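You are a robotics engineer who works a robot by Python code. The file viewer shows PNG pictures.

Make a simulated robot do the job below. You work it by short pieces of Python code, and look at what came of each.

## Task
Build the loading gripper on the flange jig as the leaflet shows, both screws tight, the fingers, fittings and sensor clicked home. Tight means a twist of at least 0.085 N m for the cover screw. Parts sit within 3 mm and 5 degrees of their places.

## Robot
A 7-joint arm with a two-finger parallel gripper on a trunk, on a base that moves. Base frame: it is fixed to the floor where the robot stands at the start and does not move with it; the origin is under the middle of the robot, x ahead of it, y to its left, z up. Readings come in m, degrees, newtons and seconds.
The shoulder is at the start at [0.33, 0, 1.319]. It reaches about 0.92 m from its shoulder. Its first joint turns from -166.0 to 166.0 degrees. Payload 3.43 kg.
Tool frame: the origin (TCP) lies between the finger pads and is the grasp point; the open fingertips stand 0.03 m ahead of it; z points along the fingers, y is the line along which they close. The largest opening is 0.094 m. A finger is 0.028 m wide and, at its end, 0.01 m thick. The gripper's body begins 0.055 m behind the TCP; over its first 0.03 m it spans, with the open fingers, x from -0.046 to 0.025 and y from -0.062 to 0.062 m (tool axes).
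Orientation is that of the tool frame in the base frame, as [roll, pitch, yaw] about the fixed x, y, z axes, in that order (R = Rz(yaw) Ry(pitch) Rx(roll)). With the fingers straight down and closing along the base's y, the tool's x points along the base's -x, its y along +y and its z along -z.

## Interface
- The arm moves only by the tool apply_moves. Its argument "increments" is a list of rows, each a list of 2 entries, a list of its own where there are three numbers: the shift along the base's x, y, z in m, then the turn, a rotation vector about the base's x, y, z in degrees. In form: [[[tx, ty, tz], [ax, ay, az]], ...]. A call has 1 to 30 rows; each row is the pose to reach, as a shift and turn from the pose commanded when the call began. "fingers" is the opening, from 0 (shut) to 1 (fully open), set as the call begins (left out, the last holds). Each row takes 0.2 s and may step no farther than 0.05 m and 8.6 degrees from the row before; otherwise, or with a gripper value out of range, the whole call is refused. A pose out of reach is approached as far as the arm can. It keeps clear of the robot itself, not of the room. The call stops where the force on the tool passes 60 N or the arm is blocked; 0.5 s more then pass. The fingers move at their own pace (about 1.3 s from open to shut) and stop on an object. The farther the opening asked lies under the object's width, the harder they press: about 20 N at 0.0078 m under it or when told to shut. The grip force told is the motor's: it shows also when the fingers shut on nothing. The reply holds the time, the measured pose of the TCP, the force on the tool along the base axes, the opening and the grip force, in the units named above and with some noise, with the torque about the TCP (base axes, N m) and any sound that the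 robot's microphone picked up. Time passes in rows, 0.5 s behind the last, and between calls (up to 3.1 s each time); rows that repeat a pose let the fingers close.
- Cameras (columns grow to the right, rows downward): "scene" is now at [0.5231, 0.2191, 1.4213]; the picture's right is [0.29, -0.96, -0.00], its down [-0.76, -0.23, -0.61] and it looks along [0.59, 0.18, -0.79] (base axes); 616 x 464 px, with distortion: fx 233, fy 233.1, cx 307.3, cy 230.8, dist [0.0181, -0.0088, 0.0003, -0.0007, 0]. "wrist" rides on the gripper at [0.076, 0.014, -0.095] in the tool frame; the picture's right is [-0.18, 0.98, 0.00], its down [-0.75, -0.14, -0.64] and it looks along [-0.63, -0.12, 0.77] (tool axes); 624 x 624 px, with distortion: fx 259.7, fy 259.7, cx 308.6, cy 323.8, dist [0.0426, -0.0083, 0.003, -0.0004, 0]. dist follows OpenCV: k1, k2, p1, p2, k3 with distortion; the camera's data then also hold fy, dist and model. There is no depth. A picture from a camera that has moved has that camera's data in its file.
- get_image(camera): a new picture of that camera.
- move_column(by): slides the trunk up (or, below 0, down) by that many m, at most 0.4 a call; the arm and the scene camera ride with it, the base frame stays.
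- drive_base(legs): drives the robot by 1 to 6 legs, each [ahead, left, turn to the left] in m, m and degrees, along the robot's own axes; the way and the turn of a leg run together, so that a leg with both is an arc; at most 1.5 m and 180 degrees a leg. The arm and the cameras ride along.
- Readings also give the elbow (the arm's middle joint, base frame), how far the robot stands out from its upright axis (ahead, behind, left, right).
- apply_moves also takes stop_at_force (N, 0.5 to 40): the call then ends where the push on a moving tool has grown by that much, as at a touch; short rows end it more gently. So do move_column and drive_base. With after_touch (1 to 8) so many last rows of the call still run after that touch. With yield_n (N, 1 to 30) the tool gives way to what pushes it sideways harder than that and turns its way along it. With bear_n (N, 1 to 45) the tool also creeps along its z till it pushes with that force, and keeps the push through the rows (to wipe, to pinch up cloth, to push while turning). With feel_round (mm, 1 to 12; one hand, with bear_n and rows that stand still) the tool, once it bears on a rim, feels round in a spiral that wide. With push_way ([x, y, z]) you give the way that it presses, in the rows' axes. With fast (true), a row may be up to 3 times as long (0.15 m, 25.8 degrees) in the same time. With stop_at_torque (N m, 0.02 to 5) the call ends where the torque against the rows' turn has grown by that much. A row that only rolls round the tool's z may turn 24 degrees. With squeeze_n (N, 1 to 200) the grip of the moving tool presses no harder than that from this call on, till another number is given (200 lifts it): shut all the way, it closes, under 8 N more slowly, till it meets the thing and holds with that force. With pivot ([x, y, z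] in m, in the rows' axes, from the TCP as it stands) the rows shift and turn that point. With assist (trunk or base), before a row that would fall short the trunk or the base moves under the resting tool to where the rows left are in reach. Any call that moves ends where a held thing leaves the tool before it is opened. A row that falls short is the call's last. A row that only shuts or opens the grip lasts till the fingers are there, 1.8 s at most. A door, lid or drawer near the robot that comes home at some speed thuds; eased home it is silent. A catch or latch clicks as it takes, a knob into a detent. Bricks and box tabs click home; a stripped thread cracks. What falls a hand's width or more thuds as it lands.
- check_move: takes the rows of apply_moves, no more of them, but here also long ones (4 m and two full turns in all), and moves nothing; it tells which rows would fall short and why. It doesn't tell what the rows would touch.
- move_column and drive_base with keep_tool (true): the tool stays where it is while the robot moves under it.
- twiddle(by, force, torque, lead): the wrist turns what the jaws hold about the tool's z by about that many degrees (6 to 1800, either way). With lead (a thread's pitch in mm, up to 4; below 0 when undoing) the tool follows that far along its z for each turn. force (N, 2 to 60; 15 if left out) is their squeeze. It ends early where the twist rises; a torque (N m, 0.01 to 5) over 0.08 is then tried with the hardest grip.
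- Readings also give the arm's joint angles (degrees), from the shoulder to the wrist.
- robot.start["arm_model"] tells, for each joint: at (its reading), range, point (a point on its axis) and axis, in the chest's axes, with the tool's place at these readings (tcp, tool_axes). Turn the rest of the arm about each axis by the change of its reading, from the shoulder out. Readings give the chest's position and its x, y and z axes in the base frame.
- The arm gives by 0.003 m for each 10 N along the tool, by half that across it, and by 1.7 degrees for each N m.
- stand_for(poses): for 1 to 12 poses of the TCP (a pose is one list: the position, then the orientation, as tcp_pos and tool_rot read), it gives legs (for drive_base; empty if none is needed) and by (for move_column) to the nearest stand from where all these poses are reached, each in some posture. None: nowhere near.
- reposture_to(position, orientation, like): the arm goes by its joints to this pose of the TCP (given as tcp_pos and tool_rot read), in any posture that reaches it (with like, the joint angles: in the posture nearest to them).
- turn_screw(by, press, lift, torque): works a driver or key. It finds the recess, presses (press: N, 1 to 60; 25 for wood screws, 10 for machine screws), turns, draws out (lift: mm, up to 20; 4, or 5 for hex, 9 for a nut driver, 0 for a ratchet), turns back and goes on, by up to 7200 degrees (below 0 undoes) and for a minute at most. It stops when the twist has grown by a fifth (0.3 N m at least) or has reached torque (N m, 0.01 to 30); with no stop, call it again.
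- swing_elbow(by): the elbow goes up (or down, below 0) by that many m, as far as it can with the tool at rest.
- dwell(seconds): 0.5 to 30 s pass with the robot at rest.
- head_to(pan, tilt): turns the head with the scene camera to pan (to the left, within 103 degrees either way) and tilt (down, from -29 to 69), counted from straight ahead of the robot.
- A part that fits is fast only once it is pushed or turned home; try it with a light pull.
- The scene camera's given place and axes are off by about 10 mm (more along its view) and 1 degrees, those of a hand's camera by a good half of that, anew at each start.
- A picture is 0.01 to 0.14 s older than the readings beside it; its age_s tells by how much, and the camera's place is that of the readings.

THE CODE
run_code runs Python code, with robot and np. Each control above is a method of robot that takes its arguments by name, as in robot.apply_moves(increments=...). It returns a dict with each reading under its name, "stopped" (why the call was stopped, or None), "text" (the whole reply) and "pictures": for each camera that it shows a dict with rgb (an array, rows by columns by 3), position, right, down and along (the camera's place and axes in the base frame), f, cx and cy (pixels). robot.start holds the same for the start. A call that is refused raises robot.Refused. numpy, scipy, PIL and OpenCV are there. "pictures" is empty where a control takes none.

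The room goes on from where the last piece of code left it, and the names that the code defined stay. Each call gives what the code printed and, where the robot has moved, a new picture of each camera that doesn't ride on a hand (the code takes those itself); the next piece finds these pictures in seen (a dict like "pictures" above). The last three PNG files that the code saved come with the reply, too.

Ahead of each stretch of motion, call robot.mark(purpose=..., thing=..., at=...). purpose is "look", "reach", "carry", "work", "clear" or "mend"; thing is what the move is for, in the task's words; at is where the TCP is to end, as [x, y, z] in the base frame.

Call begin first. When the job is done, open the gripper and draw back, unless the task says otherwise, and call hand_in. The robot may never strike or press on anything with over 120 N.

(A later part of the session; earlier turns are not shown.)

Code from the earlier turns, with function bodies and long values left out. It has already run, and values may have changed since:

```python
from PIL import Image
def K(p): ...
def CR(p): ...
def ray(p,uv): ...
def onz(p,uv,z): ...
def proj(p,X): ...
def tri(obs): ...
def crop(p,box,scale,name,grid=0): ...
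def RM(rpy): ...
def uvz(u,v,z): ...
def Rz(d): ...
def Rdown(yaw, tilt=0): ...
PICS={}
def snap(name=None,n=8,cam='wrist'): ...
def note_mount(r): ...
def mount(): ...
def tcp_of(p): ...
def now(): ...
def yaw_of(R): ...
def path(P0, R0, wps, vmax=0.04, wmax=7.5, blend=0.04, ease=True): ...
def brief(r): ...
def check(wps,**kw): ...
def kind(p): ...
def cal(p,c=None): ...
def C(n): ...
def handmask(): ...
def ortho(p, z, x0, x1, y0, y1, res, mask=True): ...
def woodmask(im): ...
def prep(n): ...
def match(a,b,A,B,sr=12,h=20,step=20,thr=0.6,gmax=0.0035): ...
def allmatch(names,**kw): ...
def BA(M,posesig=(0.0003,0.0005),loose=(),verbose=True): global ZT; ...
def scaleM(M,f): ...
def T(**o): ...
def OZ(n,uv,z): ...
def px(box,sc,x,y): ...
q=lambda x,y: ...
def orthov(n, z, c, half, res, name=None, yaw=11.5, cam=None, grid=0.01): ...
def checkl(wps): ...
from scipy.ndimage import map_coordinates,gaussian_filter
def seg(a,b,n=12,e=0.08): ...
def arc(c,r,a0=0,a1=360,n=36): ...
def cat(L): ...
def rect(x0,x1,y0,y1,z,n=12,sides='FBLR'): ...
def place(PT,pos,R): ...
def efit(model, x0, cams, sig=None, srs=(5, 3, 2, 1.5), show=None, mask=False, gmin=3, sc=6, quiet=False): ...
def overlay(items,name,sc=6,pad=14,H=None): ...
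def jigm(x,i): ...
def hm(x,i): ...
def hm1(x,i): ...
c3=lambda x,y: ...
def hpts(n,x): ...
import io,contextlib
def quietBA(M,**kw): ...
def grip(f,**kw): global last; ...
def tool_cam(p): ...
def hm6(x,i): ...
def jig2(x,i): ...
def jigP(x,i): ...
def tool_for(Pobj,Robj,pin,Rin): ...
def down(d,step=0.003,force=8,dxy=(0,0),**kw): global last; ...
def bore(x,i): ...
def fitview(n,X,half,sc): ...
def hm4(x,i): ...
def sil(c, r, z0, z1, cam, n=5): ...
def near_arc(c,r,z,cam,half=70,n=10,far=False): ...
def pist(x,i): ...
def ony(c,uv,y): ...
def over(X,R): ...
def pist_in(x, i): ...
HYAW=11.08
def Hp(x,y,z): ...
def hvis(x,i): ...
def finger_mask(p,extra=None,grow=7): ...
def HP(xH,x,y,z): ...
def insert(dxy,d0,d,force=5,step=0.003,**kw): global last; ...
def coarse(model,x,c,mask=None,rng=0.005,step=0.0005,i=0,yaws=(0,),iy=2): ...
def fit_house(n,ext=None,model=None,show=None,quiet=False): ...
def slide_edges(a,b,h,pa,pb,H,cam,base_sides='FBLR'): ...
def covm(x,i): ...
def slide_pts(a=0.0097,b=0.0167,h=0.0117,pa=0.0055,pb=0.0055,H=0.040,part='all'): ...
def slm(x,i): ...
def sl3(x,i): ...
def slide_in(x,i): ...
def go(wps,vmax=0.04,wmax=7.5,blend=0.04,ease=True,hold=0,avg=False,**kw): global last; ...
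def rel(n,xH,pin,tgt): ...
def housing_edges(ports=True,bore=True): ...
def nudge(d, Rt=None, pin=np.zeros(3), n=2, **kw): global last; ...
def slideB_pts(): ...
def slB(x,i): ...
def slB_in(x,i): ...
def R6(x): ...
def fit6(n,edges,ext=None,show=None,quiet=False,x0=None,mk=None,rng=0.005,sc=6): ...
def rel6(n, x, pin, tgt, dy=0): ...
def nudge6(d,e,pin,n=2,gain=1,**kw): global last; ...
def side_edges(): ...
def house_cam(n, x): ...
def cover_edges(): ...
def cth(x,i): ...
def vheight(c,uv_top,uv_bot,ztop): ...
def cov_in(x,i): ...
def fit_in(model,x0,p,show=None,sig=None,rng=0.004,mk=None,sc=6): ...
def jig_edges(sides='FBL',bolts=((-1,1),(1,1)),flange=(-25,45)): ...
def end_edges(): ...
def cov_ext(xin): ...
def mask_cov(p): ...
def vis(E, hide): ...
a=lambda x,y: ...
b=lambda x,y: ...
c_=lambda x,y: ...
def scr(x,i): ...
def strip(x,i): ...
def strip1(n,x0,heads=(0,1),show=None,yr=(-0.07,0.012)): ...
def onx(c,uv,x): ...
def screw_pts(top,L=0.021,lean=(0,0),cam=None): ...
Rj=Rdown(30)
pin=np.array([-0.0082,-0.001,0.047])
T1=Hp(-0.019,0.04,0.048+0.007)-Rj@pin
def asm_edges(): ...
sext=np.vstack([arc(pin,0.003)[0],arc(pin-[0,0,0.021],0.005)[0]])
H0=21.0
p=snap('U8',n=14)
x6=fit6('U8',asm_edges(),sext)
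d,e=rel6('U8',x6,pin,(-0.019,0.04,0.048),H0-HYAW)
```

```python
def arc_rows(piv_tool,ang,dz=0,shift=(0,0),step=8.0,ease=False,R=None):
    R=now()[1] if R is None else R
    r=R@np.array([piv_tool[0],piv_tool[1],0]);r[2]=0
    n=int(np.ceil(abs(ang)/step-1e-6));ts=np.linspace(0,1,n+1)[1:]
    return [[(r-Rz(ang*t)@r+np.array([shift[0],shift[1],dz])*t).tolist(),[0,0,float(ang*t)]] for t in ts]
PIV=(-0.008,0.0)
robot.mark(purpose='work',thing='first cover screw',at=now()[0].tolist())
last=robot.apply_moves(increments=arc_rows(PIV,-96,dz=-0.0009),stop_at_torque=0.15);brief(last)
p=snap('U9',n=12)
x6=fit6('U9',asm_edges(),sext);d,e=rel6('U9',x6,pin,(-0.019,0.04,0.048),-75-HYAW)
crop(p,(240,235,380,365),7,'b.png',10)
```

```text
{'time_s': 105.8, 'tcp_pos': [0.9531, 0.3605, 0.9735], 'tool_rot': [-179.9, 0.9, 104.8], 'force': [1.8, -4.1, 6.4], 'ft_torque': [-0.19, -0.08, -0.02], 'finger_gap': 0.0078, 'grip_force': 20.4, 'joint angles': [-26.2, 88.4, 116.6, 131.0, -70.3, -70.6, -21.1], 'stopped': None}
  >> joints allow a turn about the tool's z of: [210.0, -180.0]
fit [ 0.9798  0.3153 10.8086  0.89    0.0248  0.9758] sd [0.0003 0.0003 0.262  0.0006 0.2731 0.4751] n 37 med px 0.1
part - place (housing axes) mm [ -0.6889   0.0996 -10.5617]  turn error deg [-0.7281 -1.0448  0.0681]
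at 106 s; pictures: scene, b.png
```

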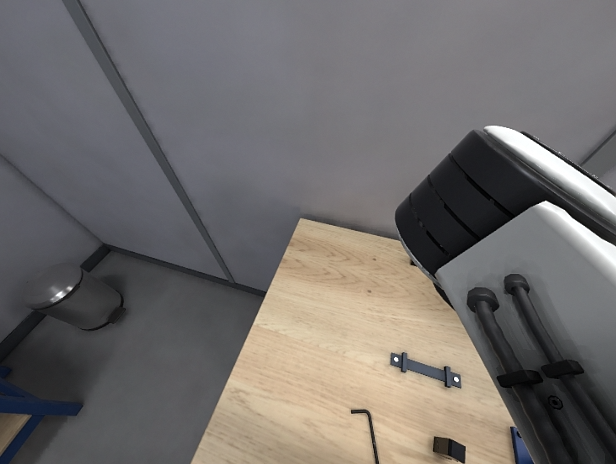

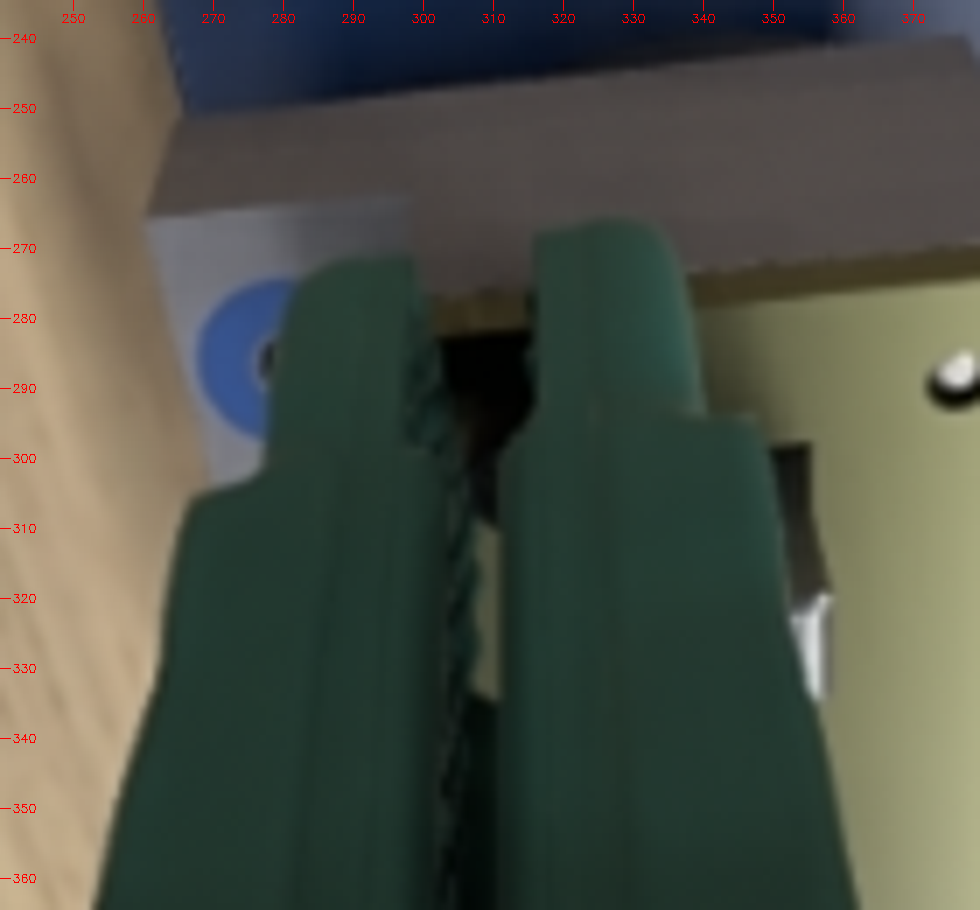

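```python
t0=last['time_s']
rows=[[[0,0,0],[0,0,0]]]+arc_rows(PIV,96,dz=0.0012,step=12)
try:
    last=robot.apply_moves(increments=rows,fingers=0.155);brief(last)
except robot.Refused as ex:
    print('refused',ex)
    last=robot.apply_moves(increments=[[[0,0,0],[0,0,0]]]+arc_rows(PIV,96,dz=0.0012,step=16),fingers=0.155,fast=True);brief(last)
print(last['time_s']-t0)
p=snap('U10',n=12)
x6=fit6('U10',asm_edges(),sext);d,e=rel6('U10',x6,pin,(-0.019,0.04,0.048),H0-HYAW)
crop(p,(270,255,350,335),12,'b.png',10)
```

```text
{'time_s': 109.2, 'tcp_pos': [0.9479, 0.3494, 0.9738], 'tool_rot': [-179.8, 0.0, -158.9], 'force': [0.1, 0.0, 0.3], 'ft_torque': [0.04, -0.01, 0.0], 'finger_gap': 0.0149, 'grip_force': 0.0, 'joint angles': [-32.0, 71.3, 106.7, 131.6, -64.9, -90.3, -111.2], 'stopped': None}
  >> joints allow a turn about the tool's z of: [310.0, -80.0]
3.4000000000000057
fit [ 0.9818  0.3157 11.1866  0.8902 -0.1271 -0.089 ] sd [0.0001 0.0001 0.0944 0.0001 0.1736 0.1435] n 130 med px 0.18
part - place (housing axes) mm [  0.1388  -0.2727 -10.1406]  turn error deg [-0.0312 -0.0626  0.0529]
at 109 s; pictures: scene, b.png
```

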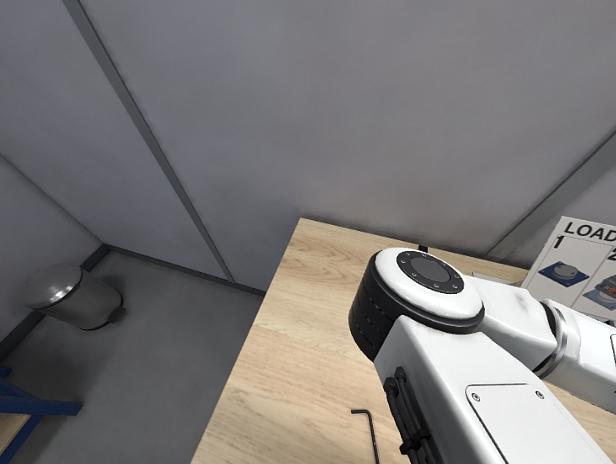

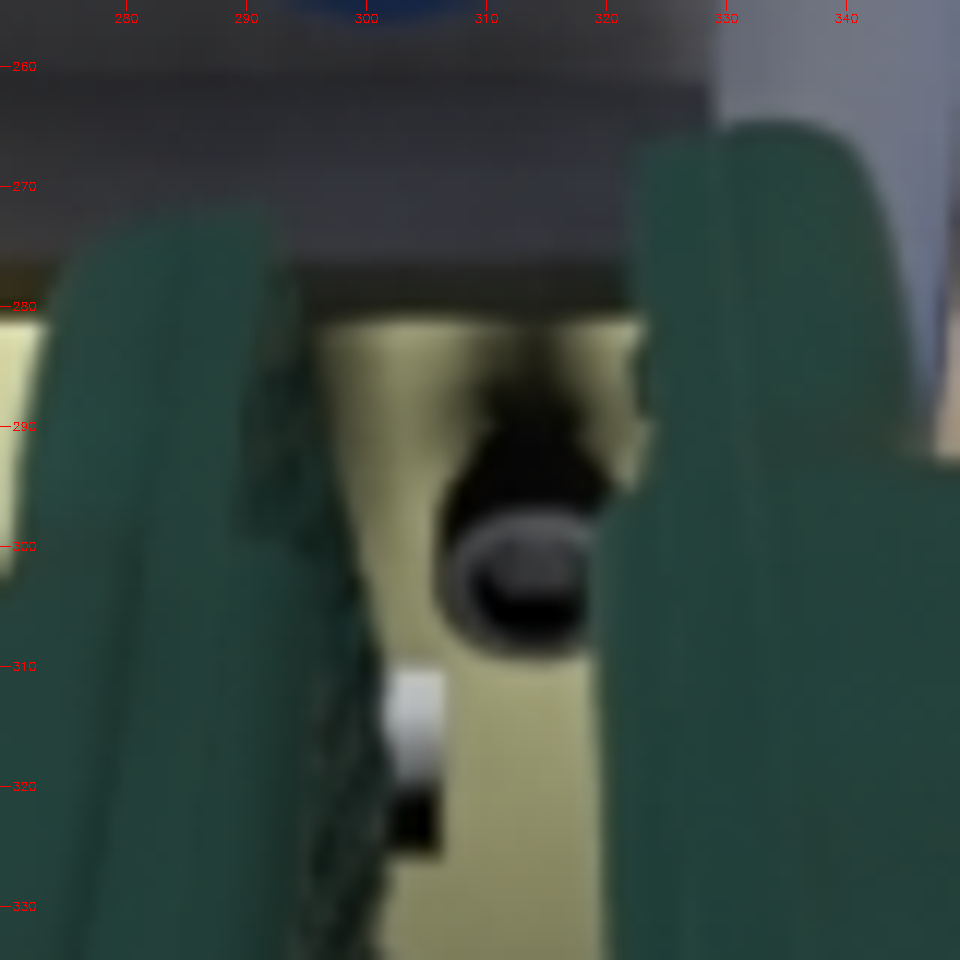

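```python
def head_height(n,x6,hole,z0=0.059,show=None,quiet=True):
    hc=house_cam(n,x6);mk=finger_mask(PICS[n],grow=4);cp=hc['position']
    def m(x,i):
        c=(hole[0]+x[1],hole[1]+x[2]);return cat([near_arc(c,0.0044,x[0]-0.0004,cp,85,14,far=True)]+sil(c,0.0044,x[0]-0.003,x[0]-0.001,cp,3))
    x=efit(m,[z0,0,0],[hc],srs=(3,2,1.5),mask=mk,sig=[1,0.0001,0.0001],show=show,sc=14,quiet=quiet)
    return x[0]
def stroke(piv,ang,shift=(0,0),dzback=0.0,tq=0.13,opening=0.155,verbose=False):
    global last
    R=now()[1];y0=yaw_of(R)
    r=robot.apply_moves(increments=[[[0,0,0],[0,0,0]]]+arc_rows(piv,-ang,dz=-0.0008*ang/360,step=12),fingers=0.0,stop_at_torque=tq)
    turned=(y0-yaw_of(now()[1])+180)%360-180
    print(' turn %.0f'%turned,'F',r['force'],'T',r['ft_torque'],'gap',r['finger_gap'],r['stopped'],[l for l in r['text'].split('\n') if 'sound' in l or 'heard' in l])
    last=r
    if r['stopped']: return False
    last=robot.apply_moves(increments=[[[0,0,0],[0,0,0]]]+arc_rows(piv,ang,dz=dzback,shift=shift,step=16),fingers=opening)
    if last['stopped']: print('return stopped',last['stopped']);return False
    return True
hole=(-0.019,0.04)
hh=head_height('U10',x6,hole,show='a.png',quiet=False);print('head top over cover',(hh-0.048)*1e3)
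for k in range(4):
    if not stroke(PIV,96): break
    p=snap('Uk',n=8);x6=fit6('Uk',asm_edges(),sext,quiet=True);d,e=rel6('Uk',x6,pin,(*hole,0.048),H0-HYAW)
    hh=head_height('Uk',x6,hole,hh);print('  head top over cover %.2f'%((hh-0.048)*1e3),'t',last['time_s'],last['force'])
crop(p,(270,255,350,335),12,'b.png',10)
```

```text
fit [ 0.0577 -0.     -0.0003] sd [0.0002 0.0001 0.0001] n 15 med px 0.09
head top over cover 9.678749852949558
 turn 96 F [1.1, -3.3, 0.8] T [-0.02, -0.1, 0.03] gap 0.0083 None []
Traceback (most recent call last):
  File "code85", line 22, in <module>
    if not stroke(PIV,96): break
           ~~~~~~^^^^^^^^
  File "code85", line 16, in stroke
    last=robot.apply_moves(increments=[[[0,0,0],[0,0,0]]]+arc_rows(piv,ang,dz=dzback,shift=shift,step=16),fingers=opening)
Refused: row 2 steps farther than a row can; nothing moved
at 112 s; pictures: scene, a.png
```

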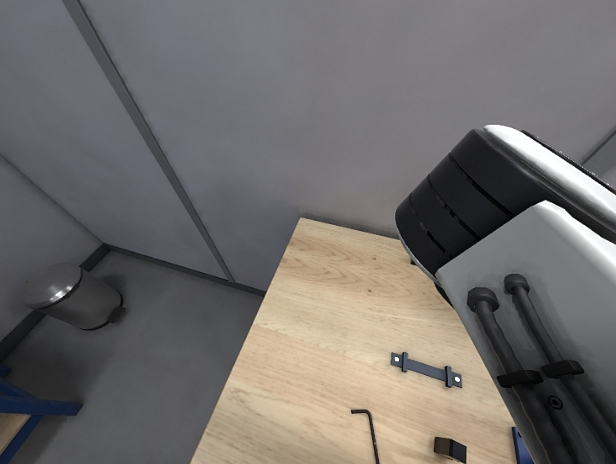

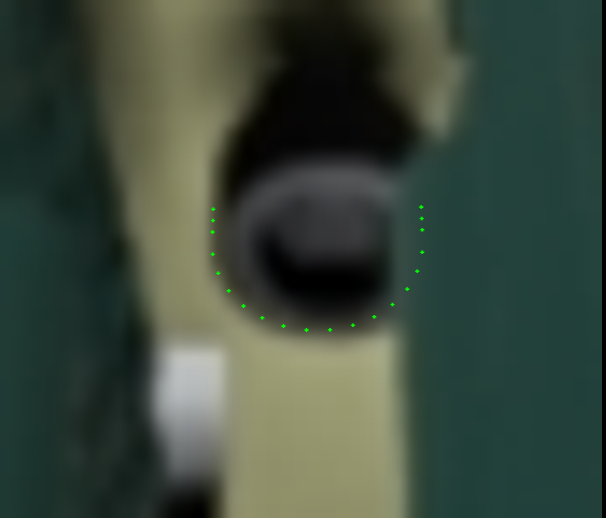

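```python
def turn_stroke(piv,ang,tq=0.13):
    global last
    y0=yaw_of(now()[1])
    last=r=robot.apply_moves(increments=[[[0,0,0],[0,0,0]]]+arc_rows(piv,-ang,dz=-0.0008*ang/360,step=12),fingers=0.0,stop_at_torque=tq)
    turned=(y0-yaw_of(now()[1])+180)%360-180
    known=('time_s','tcp_pos','tool_rot','force:','ft_torque','finger_gap','grip_force','joint','elbow','trunk travel','robot x','stands out','chest','head pan')
    print(' turn %.0f'%turned,'F',r['force'],'T',r['ft_torque'],'gap',r['finger_gap'],[l for l in r['text'].split('\n') if not l.startswith(known)])
    return turned
def back_stroke(piv,ang,shift=(0,0),dz=0.0,opening=0.155):
    global last
    last=robot.apply_moves(increments=[[[0,0,0],[0,0,0]]]+arc_rows(piv,ang,dz=dz,shift=shift,step=12),fingers=opening)
    if last['stopped']: print('return stopped',last['stopped'])
def look_screw(hole,pin,H0,hh):
    p=snap('Uk',n=8);x6=fit6('Uk',asm_edges(),sext,quiet=True)
    f=io.StringIO()
    with contextlib.redirect_stdout(f): d,e=rel6('Uk',x6,[pin[0],pin[1],0.030],(*hole,0.048),H0-HYAW)
    hh=head_height('Uk',x6,hole,hh)
    print('  t %.0f head top %.2f  tips %.2f  off %s yaw %.1f F %s'%(last['time_s'],(hh-0.048)*1e3,d[2]*1e3,np.round(d[:2]*1e3,2),e[2],last['force']));return hh,d,e
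back_stroke(PIV,96);hh,d,e=look_screw(hole,pin,H0,hh)
for k in range(3):
    turn_stroke(PIV,96)
    if last['stopped']: break
    back_stroke(PIV,96);hh,d,e=look_screw(hole,pin,H0,hh)
crop(PICS['Uk'],(270,255,350,335),12,'b.png',10)
```

```text
t 114 head top 8.09  tips 6.80  off [0.53 1.15] yaw -0.1 F [-0.3, -0.2, -0.5]
 turn 96 F [1.6, -4.7, 0.4] T [-0.11, -0.02, 0.0] gap 0.008 []
  t 120 head top 7.52  tips 6.85  off [-0.6   1.14] yaw -0.2 F [0.3, -0.6, -0.2]
 turn 96 F [1.0, -0.2, 2.1] T [-0.03, 0.0, -0.02] gap 0.0087 []
  t 126 head top 9.29  tips 6.06  off [-0.39 -0.21] yaw 0.3 F [0.4, 0.4, -0.5]
 turn 97 F [5.2, -3.2, -1.1] T [-0.07, -0.07, 0.04] gap 0.0078 []
  t 132 head top 9.14  tips 5.76  off [-0.3  0.3] yaw 0.2 F [-0.6, -0.1, -0.6]
at 132 s; pictures: scene, b.png
```

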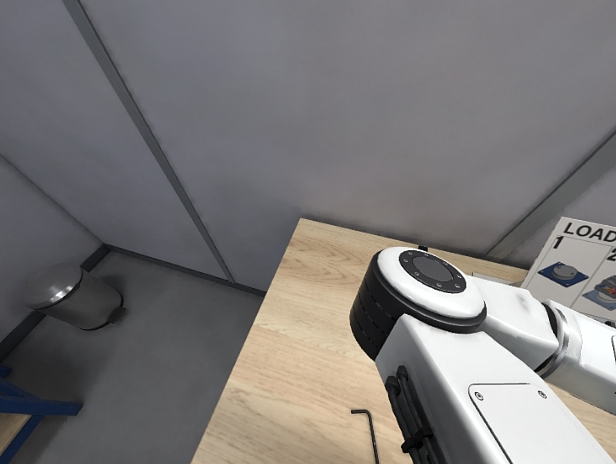

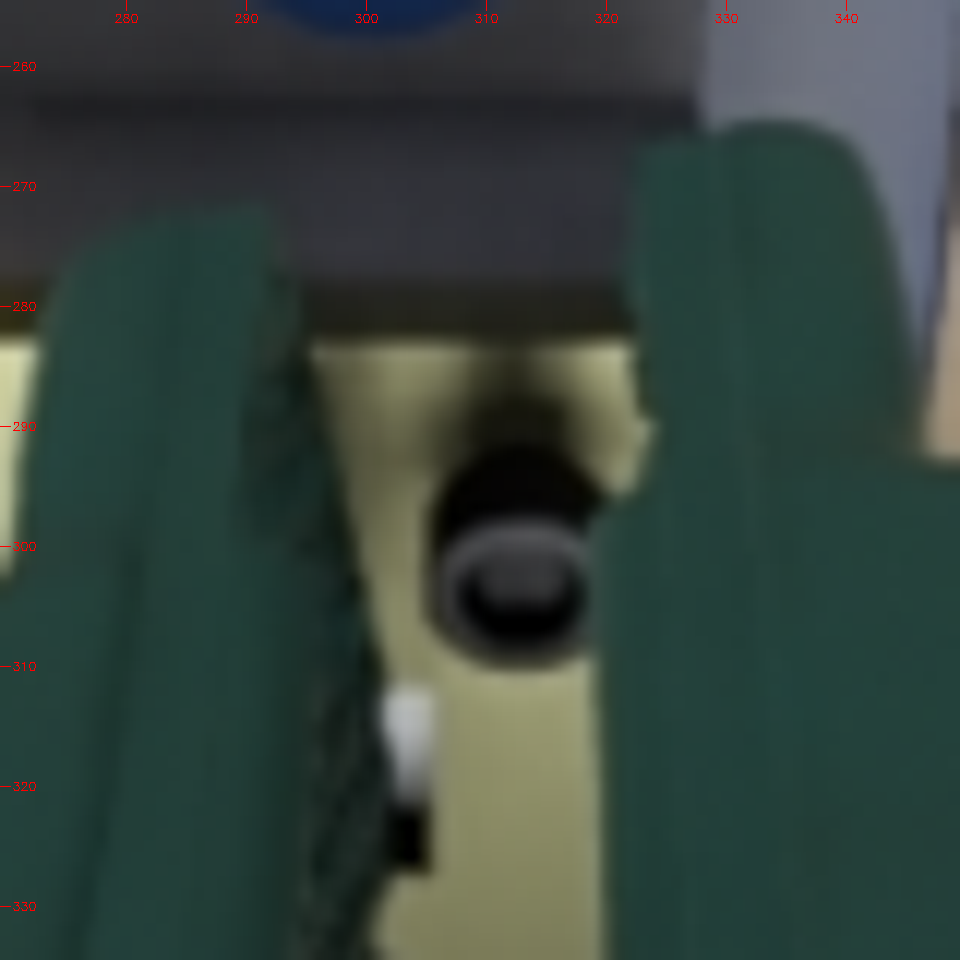

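```python
CR_=[]
def keepcrop(): CR_.append(np.array(Image.fromarray(PICS['Uk']['rgb']).crop((290,270,335,320)).resize((360,400),Image.BICUBIC)))
def screw_loop(n,piv,pin,hole,H0,h,ang=96,tq=0.13):
    global hh,d,e
    acc=np.zeros(2)
    for k in range(n):
        turned=turn_stroke(piv,ang,tq);h-=0.0008*turned/360
        if last['stopped']: return h,turned
        tips=d[2]-0.0008*ang/360;want=max(h-0.0043,0.0012)
        acc=0.5*acc+0.5*d[:2];sh=-acc*0.6 if np.linalg.norm(acc)>0.0005 else np.zeros(2)
        if sh.any(): acc=acc*0.4
        back_stroke(piv,ang,shift=sh,dz=float(np.clip((want-tips)*0.6,-0.0008,0.0008)))
        if last['stopped']: return h,None
        hh,d,e=look_screw(hole,pin,H0,0.048+h);keepcrop()
        h=0.8*h+0.2*(hh-0.048)
        if np.linalg.norm(d[:2])>0.002 or abs(e[2])>2.5: print('off mark');return h,None
    return h,None
h,t_=screw_loop(8,PIV,pin,hole,H0,0.0089);print(h)
Image.fromarray(np.vstack([np.hstack(CR_[:4]),np.hstack(CR_[4:8])]) if len(CR_)>=8 else np.hstack(CR_)).save('a.png')
```

```text
turn 96 F [1.7, -3.7, 0.8] T [-0.12, -0.03, 0.01] gap 0.0087 []
  t 138 head top 8.77  tips 5.35  off [-0.06  0.33] yaw 0.1 F [0.0, -1.0, 0.6]
 turn 96 F [-0.7, -2.0, 0.5] T [-0.05, -0.01, -0.01] gap 0.008 []
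  t 143 head top 6.34  tips 3.89  off [-1.52  0.17] yaw 0.1 F [0.1, 0.6, 0.0]
 turn 96 F [-2.5, 2.4, 0.5] T [0.08, 0.07, 0.0] gap 0.0091 []
  t 149 head top 8.51  tips 4.11  off [0.07 1.22] yaw 0.3 F [0.0, -0.2, 0.9]
 turn 97 F [0.1, -2.9, -0.6] T [-0.11, 0.01, -0.01] gap 0.0088 []
  t 154 head top 7.95  tips 2.71  off [-0.5   0.13] yaw 0.6 F [0.0, 0.1, -0.7]
 turn 96 F [-0.6, 1.7, 0.1] T [0.12, 0.06, -0.03] gap 0.0091 []
  t 160 head top 5.82  tips 5.89  off [ 0.55 -0.12] yaw 0.1 F [-0.4, 0.5, 0.1]
 turn 96 F [-0.3, 0.1, 5.3] T [-0.08, -0.01, -0.02] gap 0.0076 []
  t 165 head top 7.57  tips 3.17  off [ 0.61 -0.23] yaw 0.2 F [0.3, 0.0, 0.1]
 turn 96 F [-0.2, -1.4, 1.2] T [-0.01, 0.01, 0.0] gap 0.0088 []
  t 170 head top 7.33  tips 2.59  off [-0.04 -0.1 ] yaw 0.5 F [-0.7, -0.9, -0.5]
 turn 96 F [1.4, -1.1, 1.0] T [0.0, 0.01, -0.04] gap 0.0087 []
  t 176 head top 7.27  tips 3.11  off [-0.43  0.76] yaw 0.2 F [-0.4, -0.1, 0.6]
0.006881128237114905
at 176 s; pictures: scene, a.png
```

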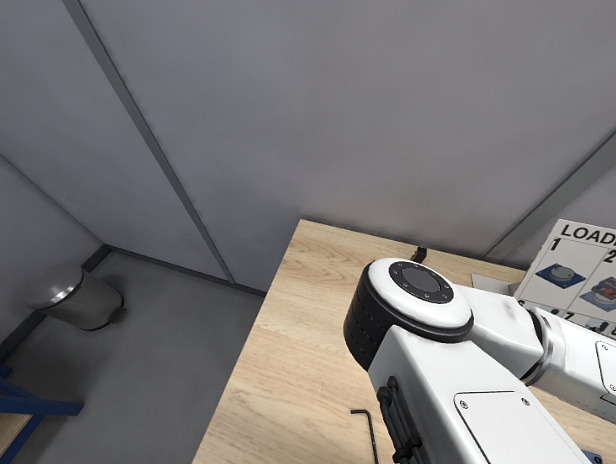

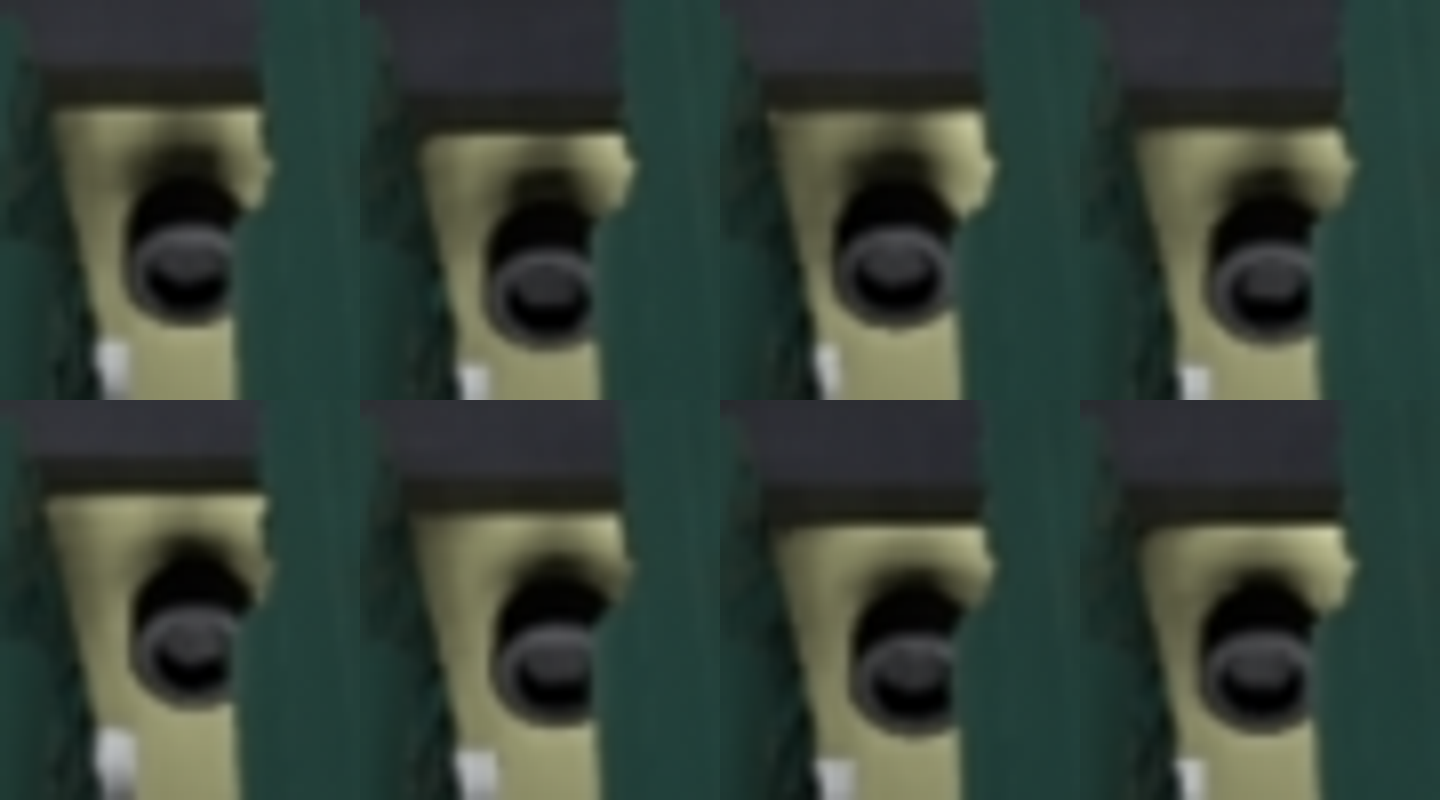

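```python
def head_height(n,x6,hole,z0=0.059,show=None,quiet=True):
    # outer (dark to bright) edge of the head's far side, along the line from the camera over the hole's axis
    hc=house_cam(n,x6);cp=hc['position'];g=hc['rgb'].astype(float).mean(2);zs=np.arange(z0-0.004,z0+0.004,0.0001);prof=0
    a=np.arctan2(hole[1]-cp[1],hole[0]-cp[0])
    for da in(-0.5,-0.25,0,0.25):
        q=np.array([[hole[0]+0.0044*np.cos(a+da),hole[1]+0.0044*np.sin(a+da),z-0.0004] for z in zs]);uv=proj(hc,q);prof=prof+map_coordinates(g,[uv[:,1],uv[:,0]],order=1)
    gr=gaussian_filter(np.gradient(prof),4);return zs[gr.argmax()]
def screw_loop(n,piv,pin,hole,H0,h,ang=96,tq=0.13):
    global hh,d,e
    acc=np.zeros(2)
    for k in range(n):
        turned=turn_stroke(piv,ang,tq);h-=0.0008*turned/360
        if last['stopped'] or abs(last['ft_torque'][2])>0.07: return h,turned
        tips=d[2]-0.0008*ang/360;want=max(h-0.0043,0.0014)
        acc=0.5*acc+0.5*d[:2];sh=-acc*0.6 if np.linalg.norm(acc)>0.0005 else np.zeros(2)
        if sh.any(): acc=acc*0.4
        back_stroke(piv,ang,shift=sh,dz=float(np.clip((want-tips)*0.35,-0.0005,0.0008)))
        if last['stopped']: return h,None
        hh,d,e=look_screw(hole,pin,H0,0.048+h);keepcrop()
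        if abs(hh-0.048-h)<0.0012: h=0.8*h+0.2*(hh-0.048)
        if np.linalg.norm(d[:2])>0.0022 or abs(e[2])>2.5: print('off mark');return h,None
    return h,None
hh,d,e=look_screw(hole,pin,H0,0.048+0.0072)
CR_=[];h,t_=screw_loop(12,PIV,pin,hole,H0,0.0072,tq=0.12);print(h,t_)
n=len(CR_);Image.fromarray(np.vstack([np.hstack((CR_+[CR_[0]*0]*12)[i:i+4]) for i in range(0,n,4)])).save('a.png')
```

```text
t 176 head top 7.70  tips 3.13  off [-0.43  0.76] yaw 0.2 F [-0.4, -0.1, 0.6]
 turn 96 F [1.3, 0.6, 4.0] T [-0.03, -0.04, 0.0] gap 0.0077 []
  t 182 head top 7.09  tips 2.33  off [-0.42  0.32] yaw 0.3 F [0.7, 0.4, 0.3]
 turn 96 F [-1.5, -1.0, 0.5] T [0.03, 0.06, -0.02] gap 0.0093 []
  t 188 head top 6.89  tips 2.97  off [-1.67 -0.1 ] yaw 0.6 F [-1.0, 0.0, 0.1]
 turn 87 F [-0.6, 0.3, 0.9] T [-0.02, -0.03, 0.02] gap 0.0078 ['stopped in row 9: the torque grew by the amount asked; the commanded pose is now the measured one']
0.006618390091396822 87.43379184435526
at 191 s; pictures: scene, a.png
```

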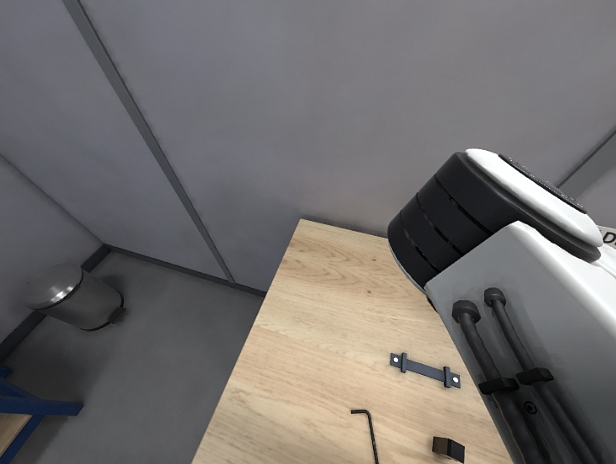

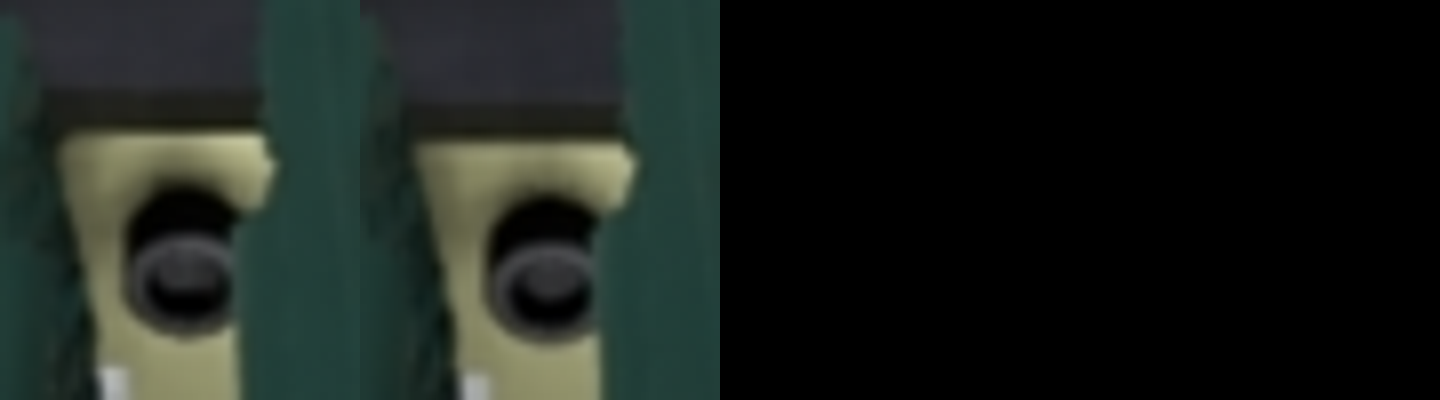

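```python
print(yaw_of(now()[1]),last['tool_rot'])
ang=H0-yaw_of(now()[1])
back_stroke(PIV,ang);hh,d,e=look_screw(hole,pin,H0,0.048+h)
p=snap('Uk',n=24)
a=(np.clip(p['rgb']/255.*1.6,0,1)**0.6*255).astype(np.uint8);crop(a,(290,275,335,320),20,'a.png',10)
```

```text
-66.38676963536275 [180.0, 0.3, 113.7]
  t 194 head top 6.82  tips 1.80  off [-1.45 -0.01] yaw 0.8 F [-0.3, 0.7, -0.8]
at 195 s; pictures: scene, a.png
```

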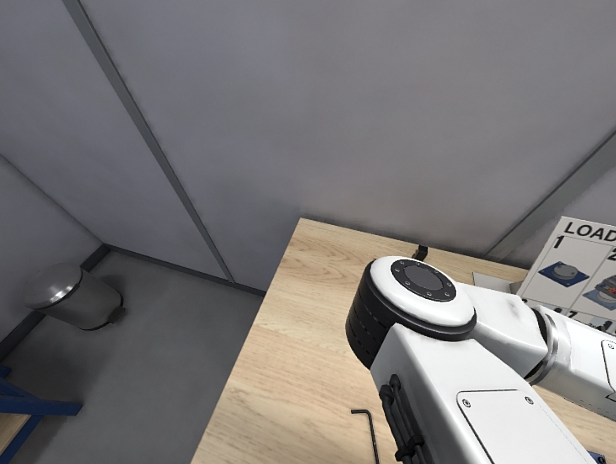

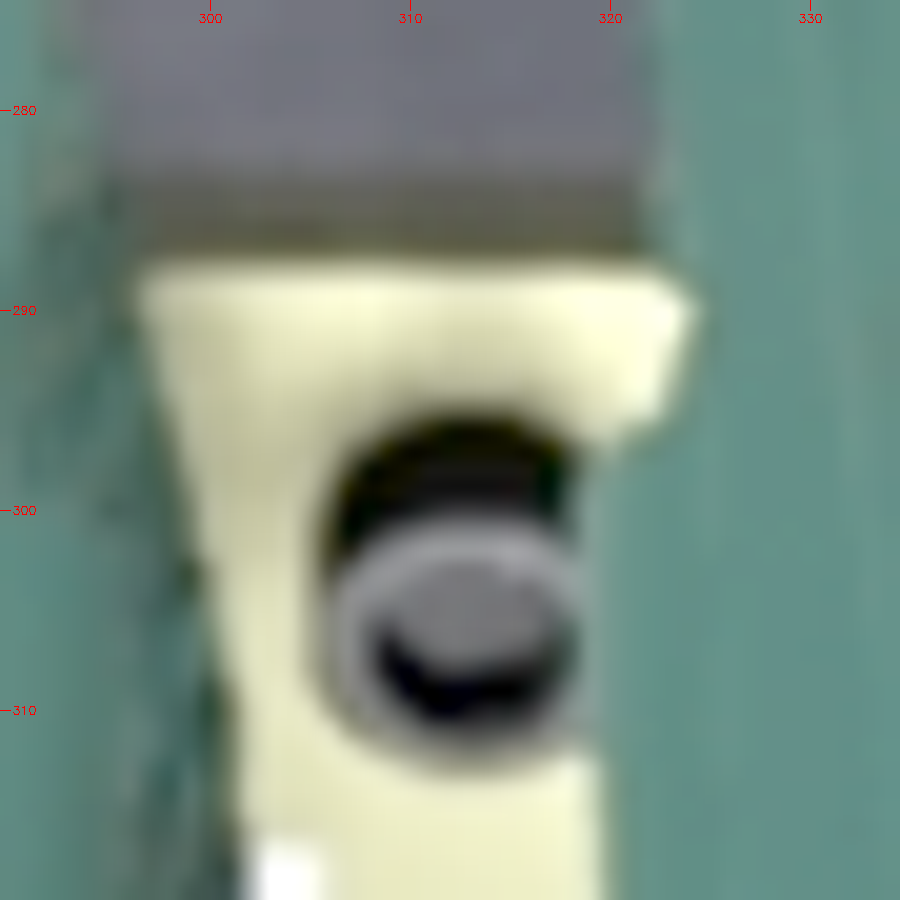

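```python
x6=fit6('Uk',asm_edges(),sext,quiet=True);hc=house_cam('Uk',x6);cp=hc['position'];a=np.arctan2(cp[1]-hole[1],cp[0]-hole[0])
for z in(0.048,0.049,0.050,0.053,0.054,0.055): print(z,'near',proj(hc,[hole[0]+0.00425*np.cos(a),hole[1]+0.00425*np.sin(a),z])[0],'far',proj(hc,[hole[0]-0.00425*np.cos(a),hole[1]-0.00425*np.sin(a),z])[0])
print('cover edge',proj(hc,[-0.028,0.038,0.048]))
nudge([0.0012,0,0.0004],n=1)
hh,d,e=look_screw(hole,pin,H0,0.048+h)
CR_=[];h,t_=screw_loop(2,PIV,pin,hole,H0,0.0066,tq=0.14);print(h,t_)
```

```text
0.048 near [312.7049 295.1867] far [312.7974 306.8611]
0.049 near [312.7124 296.1273] far [312.805 307.826]
0.05 near [312.7199 297.0773] far [312.8127 308.8005]
0.053 near [312.7429 299.9859] far [312.8364 311.782 ]
0.054 near [312.7507 300.9754] far [312.8445 312.7957]
0.055 near [312.7587 301.9753] far [312.8526 313.8196]
cover edge [[309.5891 288.2546]]
{'time_s': 194.9, 'tcp_pos': [0.9477, 0.3499, 0.9702], 'tool_rot': [-179.9, 0.3, -158.7], 'force': [0.0, -1.0, 0.2], 'ft_torque': [0.03, 0.01, 0.0], 'finger_gap': 0.015, 'grip_force': 0.0, 'joint angles': [-32.7, 69.9, 106.8, 131.4, -63.7, -91.3, -110.6], 'stopped': None}
  >> joints allow a turn about the tool's z of: [310.0, -80.0]
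  t 195 head top 6.92  tips 2.44  off [-0.38  0.59] yaw 0.8 F [0.0, -1.0, 0.2]
 turn 96 F [-3.4, -1.2, 4.7] T [-0.08, 0.06, -0.06] gap 0.0079 []
  t 202 head top 6.59  tips 2.36  off [0.02 0.47] yaw 1.1 F [0.1, 0.8, -0.9]
 turn 96 F [-3.7, -2.0, 0.5] T [-0.05, 0.07, 0.01] gap 0.0088 []
  t 208 head top 6.71  tips 1.89  off [1.64 0.91] yaw 1.0 F [0.3, -0.4, 0.1]
0.006312093602203232 None
at 207 s; pictures: scene
```

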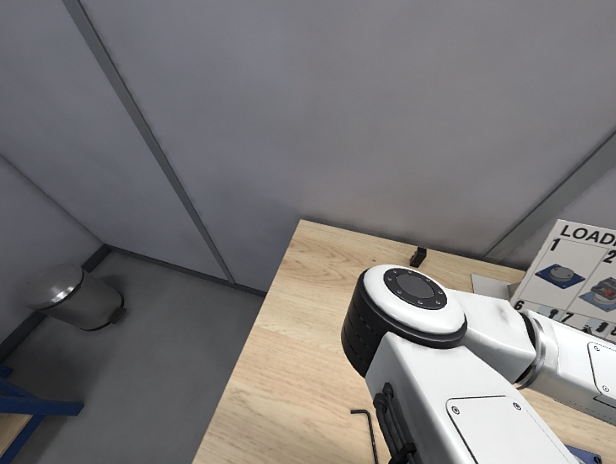

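```python
def enh(a): return (np.clip(a/255.*2.2,0,1)**0.7*255).astype(np.uint8)
Image.fromarray(np.hstack([enh(c) for c in CR_])).resize((1440,800),Image.BICUBIC).save('a.png')
```

```text
at 207 s; pictures: a.png
```

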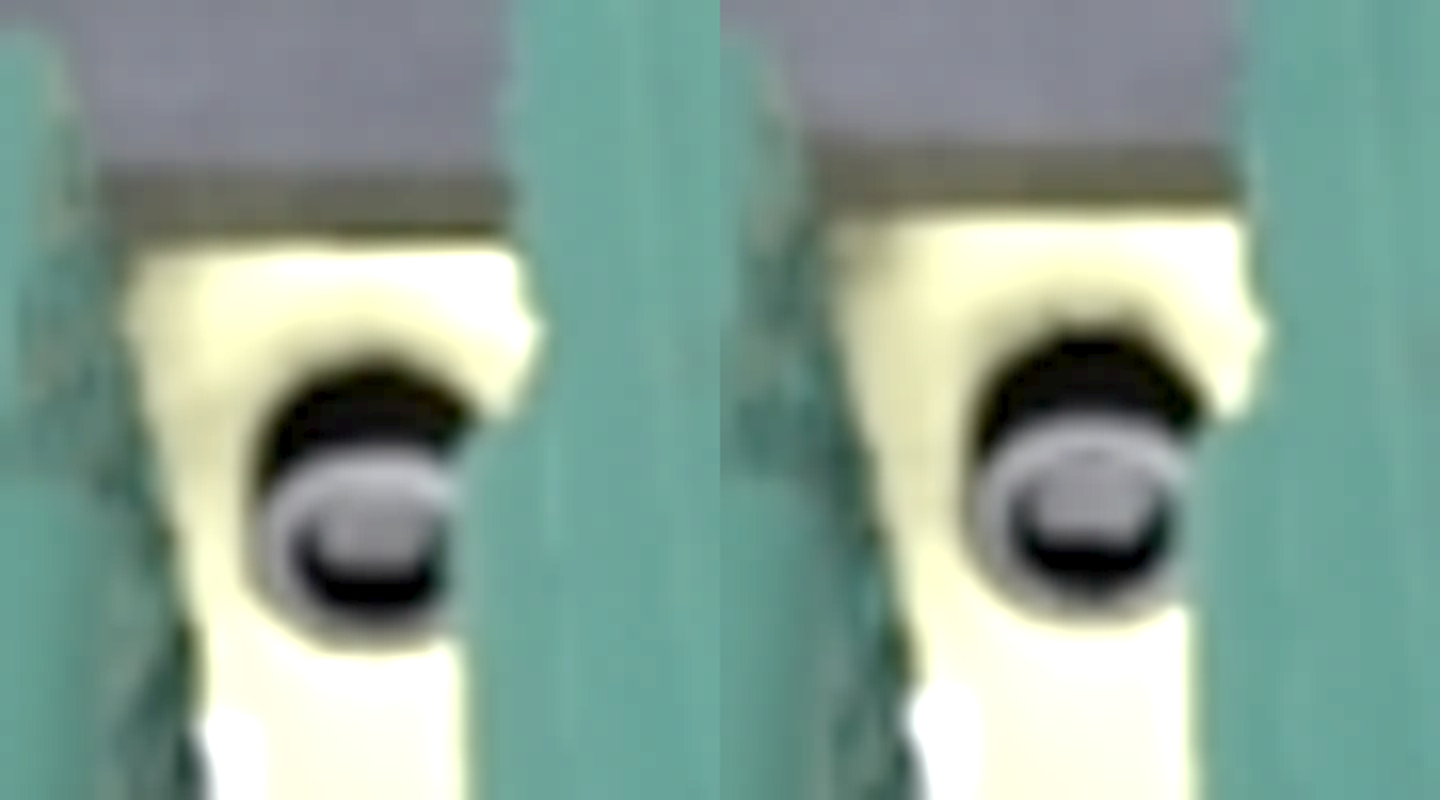

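```python
nudge([-0.0011,-0.0005,0.0],n=1)
hh,d,e=look_screw(hole,pin,H0,0.048+h)
CR_=[];h,t_=screw_loop(5,PIV,pin,hole,H0,0.0063,tq=0.13);print(h,t_)
if CR_: Image.fromarray(np.hstack([enh(c) for c in CR_])).save('a.png')
```

```text
{'time_s': 207.8, 'tcp_pos': [0.9485, 0.3479, 0.9703], 'tool_rot': [-179.9, 0.1, -158.7], 'force': [0.1, -0.4, 0.3], 'ft_torque': [0.01, 0.0, -0.01], 'finger_gap': 0.0147, 'grip_force': 0.2, 'joint angles': [-33.3, 68.3, 107.2, 130.6, -62.5, -91.8, -109.3], 'stopped': None}
  >> joints allow a turn about the tool's z of: [310.0, -80.0]
  t 208 head top 6.61  tips 2.61  off [0.   0.06] yaw 0.9 F [0.1, -0.4, 0.3]
 turn 50 F [0.5, 0.9, 0.8] T [0.02, -0.04, 0.06] gap 0.0082 ['stopped in row 7: the torque grew by the amount asked; the commanded pose is now the measured one']
0.006188781999064405 50.04810042101798
at 211 s; pictures: scene
```

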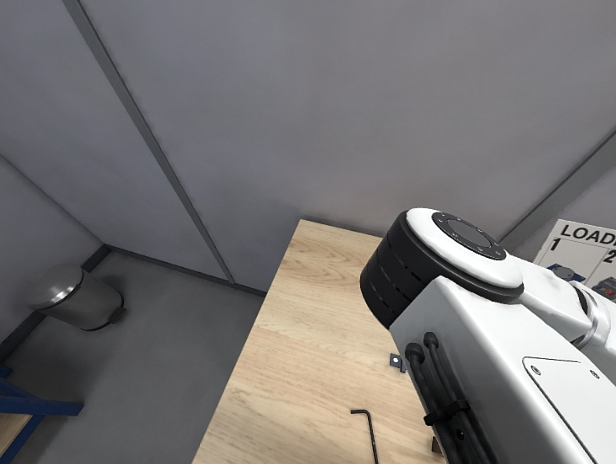

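```python
def axis_torque(r,piv):
    R=RM(r['tool_rot']);q=R@np.array([piv[0],piv[1],0]);F=np.array(r['force']);return r['ft_torque'][2]-(q[0]*F[1]-q[1]*F[0])
def creep(piv,ang,step=3,tq=0.3):
    global last
    y0=yaw_of(now()[1])
    last=r=robot.apply_moves(increments=arc_rows(piv,-ang,step=step),stop_at_torque=tq)
    print(' turned %.1f'%((y0-yaw_of(now()[1])+180)%360-180),'F',r['force'],'T',r['ft_torque'],'about screw %.3f'%axis_torque(r,piv),'gap',r['finger_gap'],r['stopped'],[l for l in r['text'].split('\n') if 'sound' in l or 'heard' in l])
for k in range(3): creep(PIV,9)
```

```text
turned 8.5 F [2.6, -0.8, 0.8] T [-0.07, -0.07, 0.11] about screw 0.102 gap 0.0085 None []
 turned 9.1 F [-1.5, -0.8, 1.4] T [-0.01, 0.06, 0.04] about screw 0.053 gap 0.0087 None []
 turned 9.1 F [1.7, 0.3, 0.4] T [-0.02, 0.05, 0.03] about screw 0.017 gap 0.0089 None []
at 214 s; pictures: scene
```

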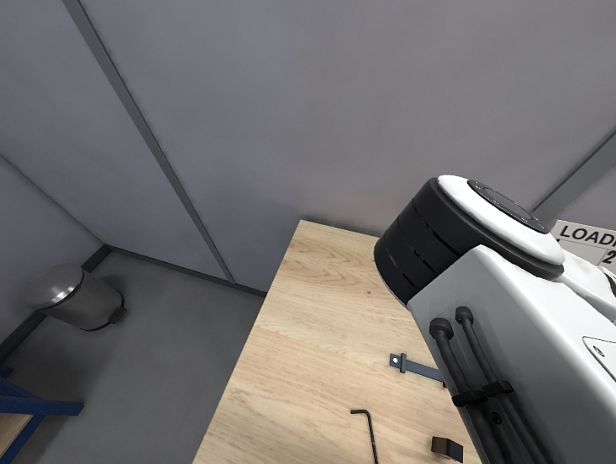

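```python
y=yaw_of(now()[1]);print(y)
back_stroke(PIV,-17-y,dz=0.0)
p=snap('Uk',n=10);x6=fit6('Uk',asm_edges(),sext,quiet=True);d,e=rel6('Uk',x6,[pin[0],pin[1],0.030],(*hole,0.048),-17-HYAW)
print('head top',(head_height('Uk',x6,hole,0.054)-0.048)*1e3)
crop(enh(p['rgb']),(280,270,345,325),14,'a.png',10)
grip(0.0)
for k in range(6):
    creep(PIV,4,step=2)
    if last['finger_gap']>0.0085 and k>2: break
```

```text
-55.310901951665485
part - place (housing axes) mm [-0.2621  1.1555  4.5444]  turn error deg [0.1184 0.2861 0.5017]
head top 4.500000000000074
{'time_s': 216.5, 'tcp_pos': [0.9487, 0.355, 0.971], 'tool_rot': [180.0, 0.4, 163.0], 'force': [0.1, 0.1, 0.6], 'ft_torque': [0.01, 0.05, -0.05], 'finger_gap': 0.0084, 'grip_force': 20.4, 'joint angles': [-30.3, 77.0, 111.1, 131.3, -65.8, -83.3, -75.7], 'stopped': None}
  >> mean force: [0.02, -0.23, 0.18]
  >> joints allow a turn about the tool's z of: [270.0, -120.0]
 turned 3.9 F [1.3, 2.6, 0.0] T [0.0, -0.04, 0.0] about screw -0.023 gap 0.008 None []
 turned 3.8 F [1.8, 2.4, 4.0] T [0.04, -0.1, 0.11] about screw 0.087 gap 0.008 None []
 turned 4.1 F [1.2, 2.8, 1.4] T [0.03, -0.05, 0.11] about screw 0.086 gap 0.0081 None []
 turned 4.2 F [-0.9, 1.5, 0.3] T [0.03, 0.01, 0.12] about screw 0.114 gap 0.008 None []
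 turned 3.6 F [-0.9, 1.2, 0.9] T [0.02, 0.02, 0.06] about screw 0.057 gap 0.0084 None []
 turned 4.0 F [-0.2, 3.5, 1.5] T [0.08, 0.02, 0.11] about screw 0.090 gap 0.0082 None []
at 221 s; pictures: scene, a.png
```

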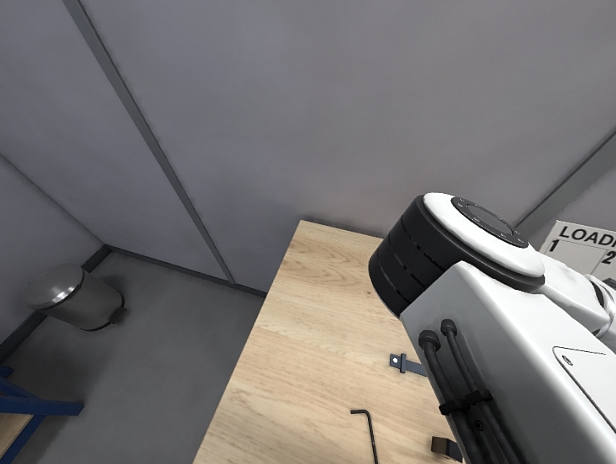

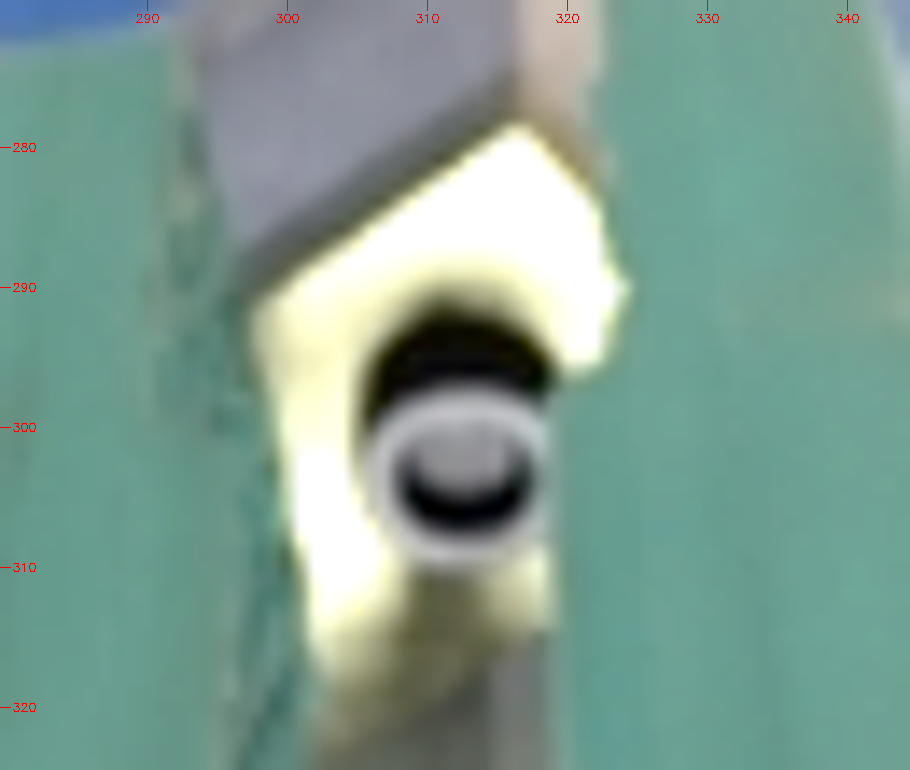

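```python
def full_edges():
    J=jig_edges('FBL',bolts=((-1,1),(1,1),(-1,-1)),flange=None)
    J=vis(J,lambda P:(P[:,0]<-0.04)&(P[:,1]<0.055)&(P[:,2]>-0.02)|((P[:,0]>0.05)&(P[:,1]<0.02))|((P[:,0]<-0.05)&(P[:,1]<0.045)))
    return cat([asm_edges(),J,seg((-.054,.0501,0),(.0281,.0501,0),14),seg((-.054,.0501,.022),(-.028,.0501,.022),6),seg((-.054,-.05,0),(-.054,.05,0),10)])
p=snap('Uk2',n=12);x6=fit6('Uk2',full_edges(),sext,show='a.png');d,e=rel6('Uk2',x6,[pin[0],pin[1],0.030],(*hole,0.048),-41-HYAW)
print(last['tcp_pos'],now()[0])
```

```text
fit [ 0.9809  0.3146 10.7456  0.891  -0.1399  0.0871] sd [0.0001 0.0001 0.0715 0.0002 0.0839 0.1046] n 162 med px 0.27
part - place (housing axes) mm [-0.9635  0.9028  3.4672]  turn error deg [ 0.0744 -0.4146  0.6503]
[0.948, 0.3577, 0.9714] [0.948  0.3573 0.9723]
at 221 s; pictures: a.png
```

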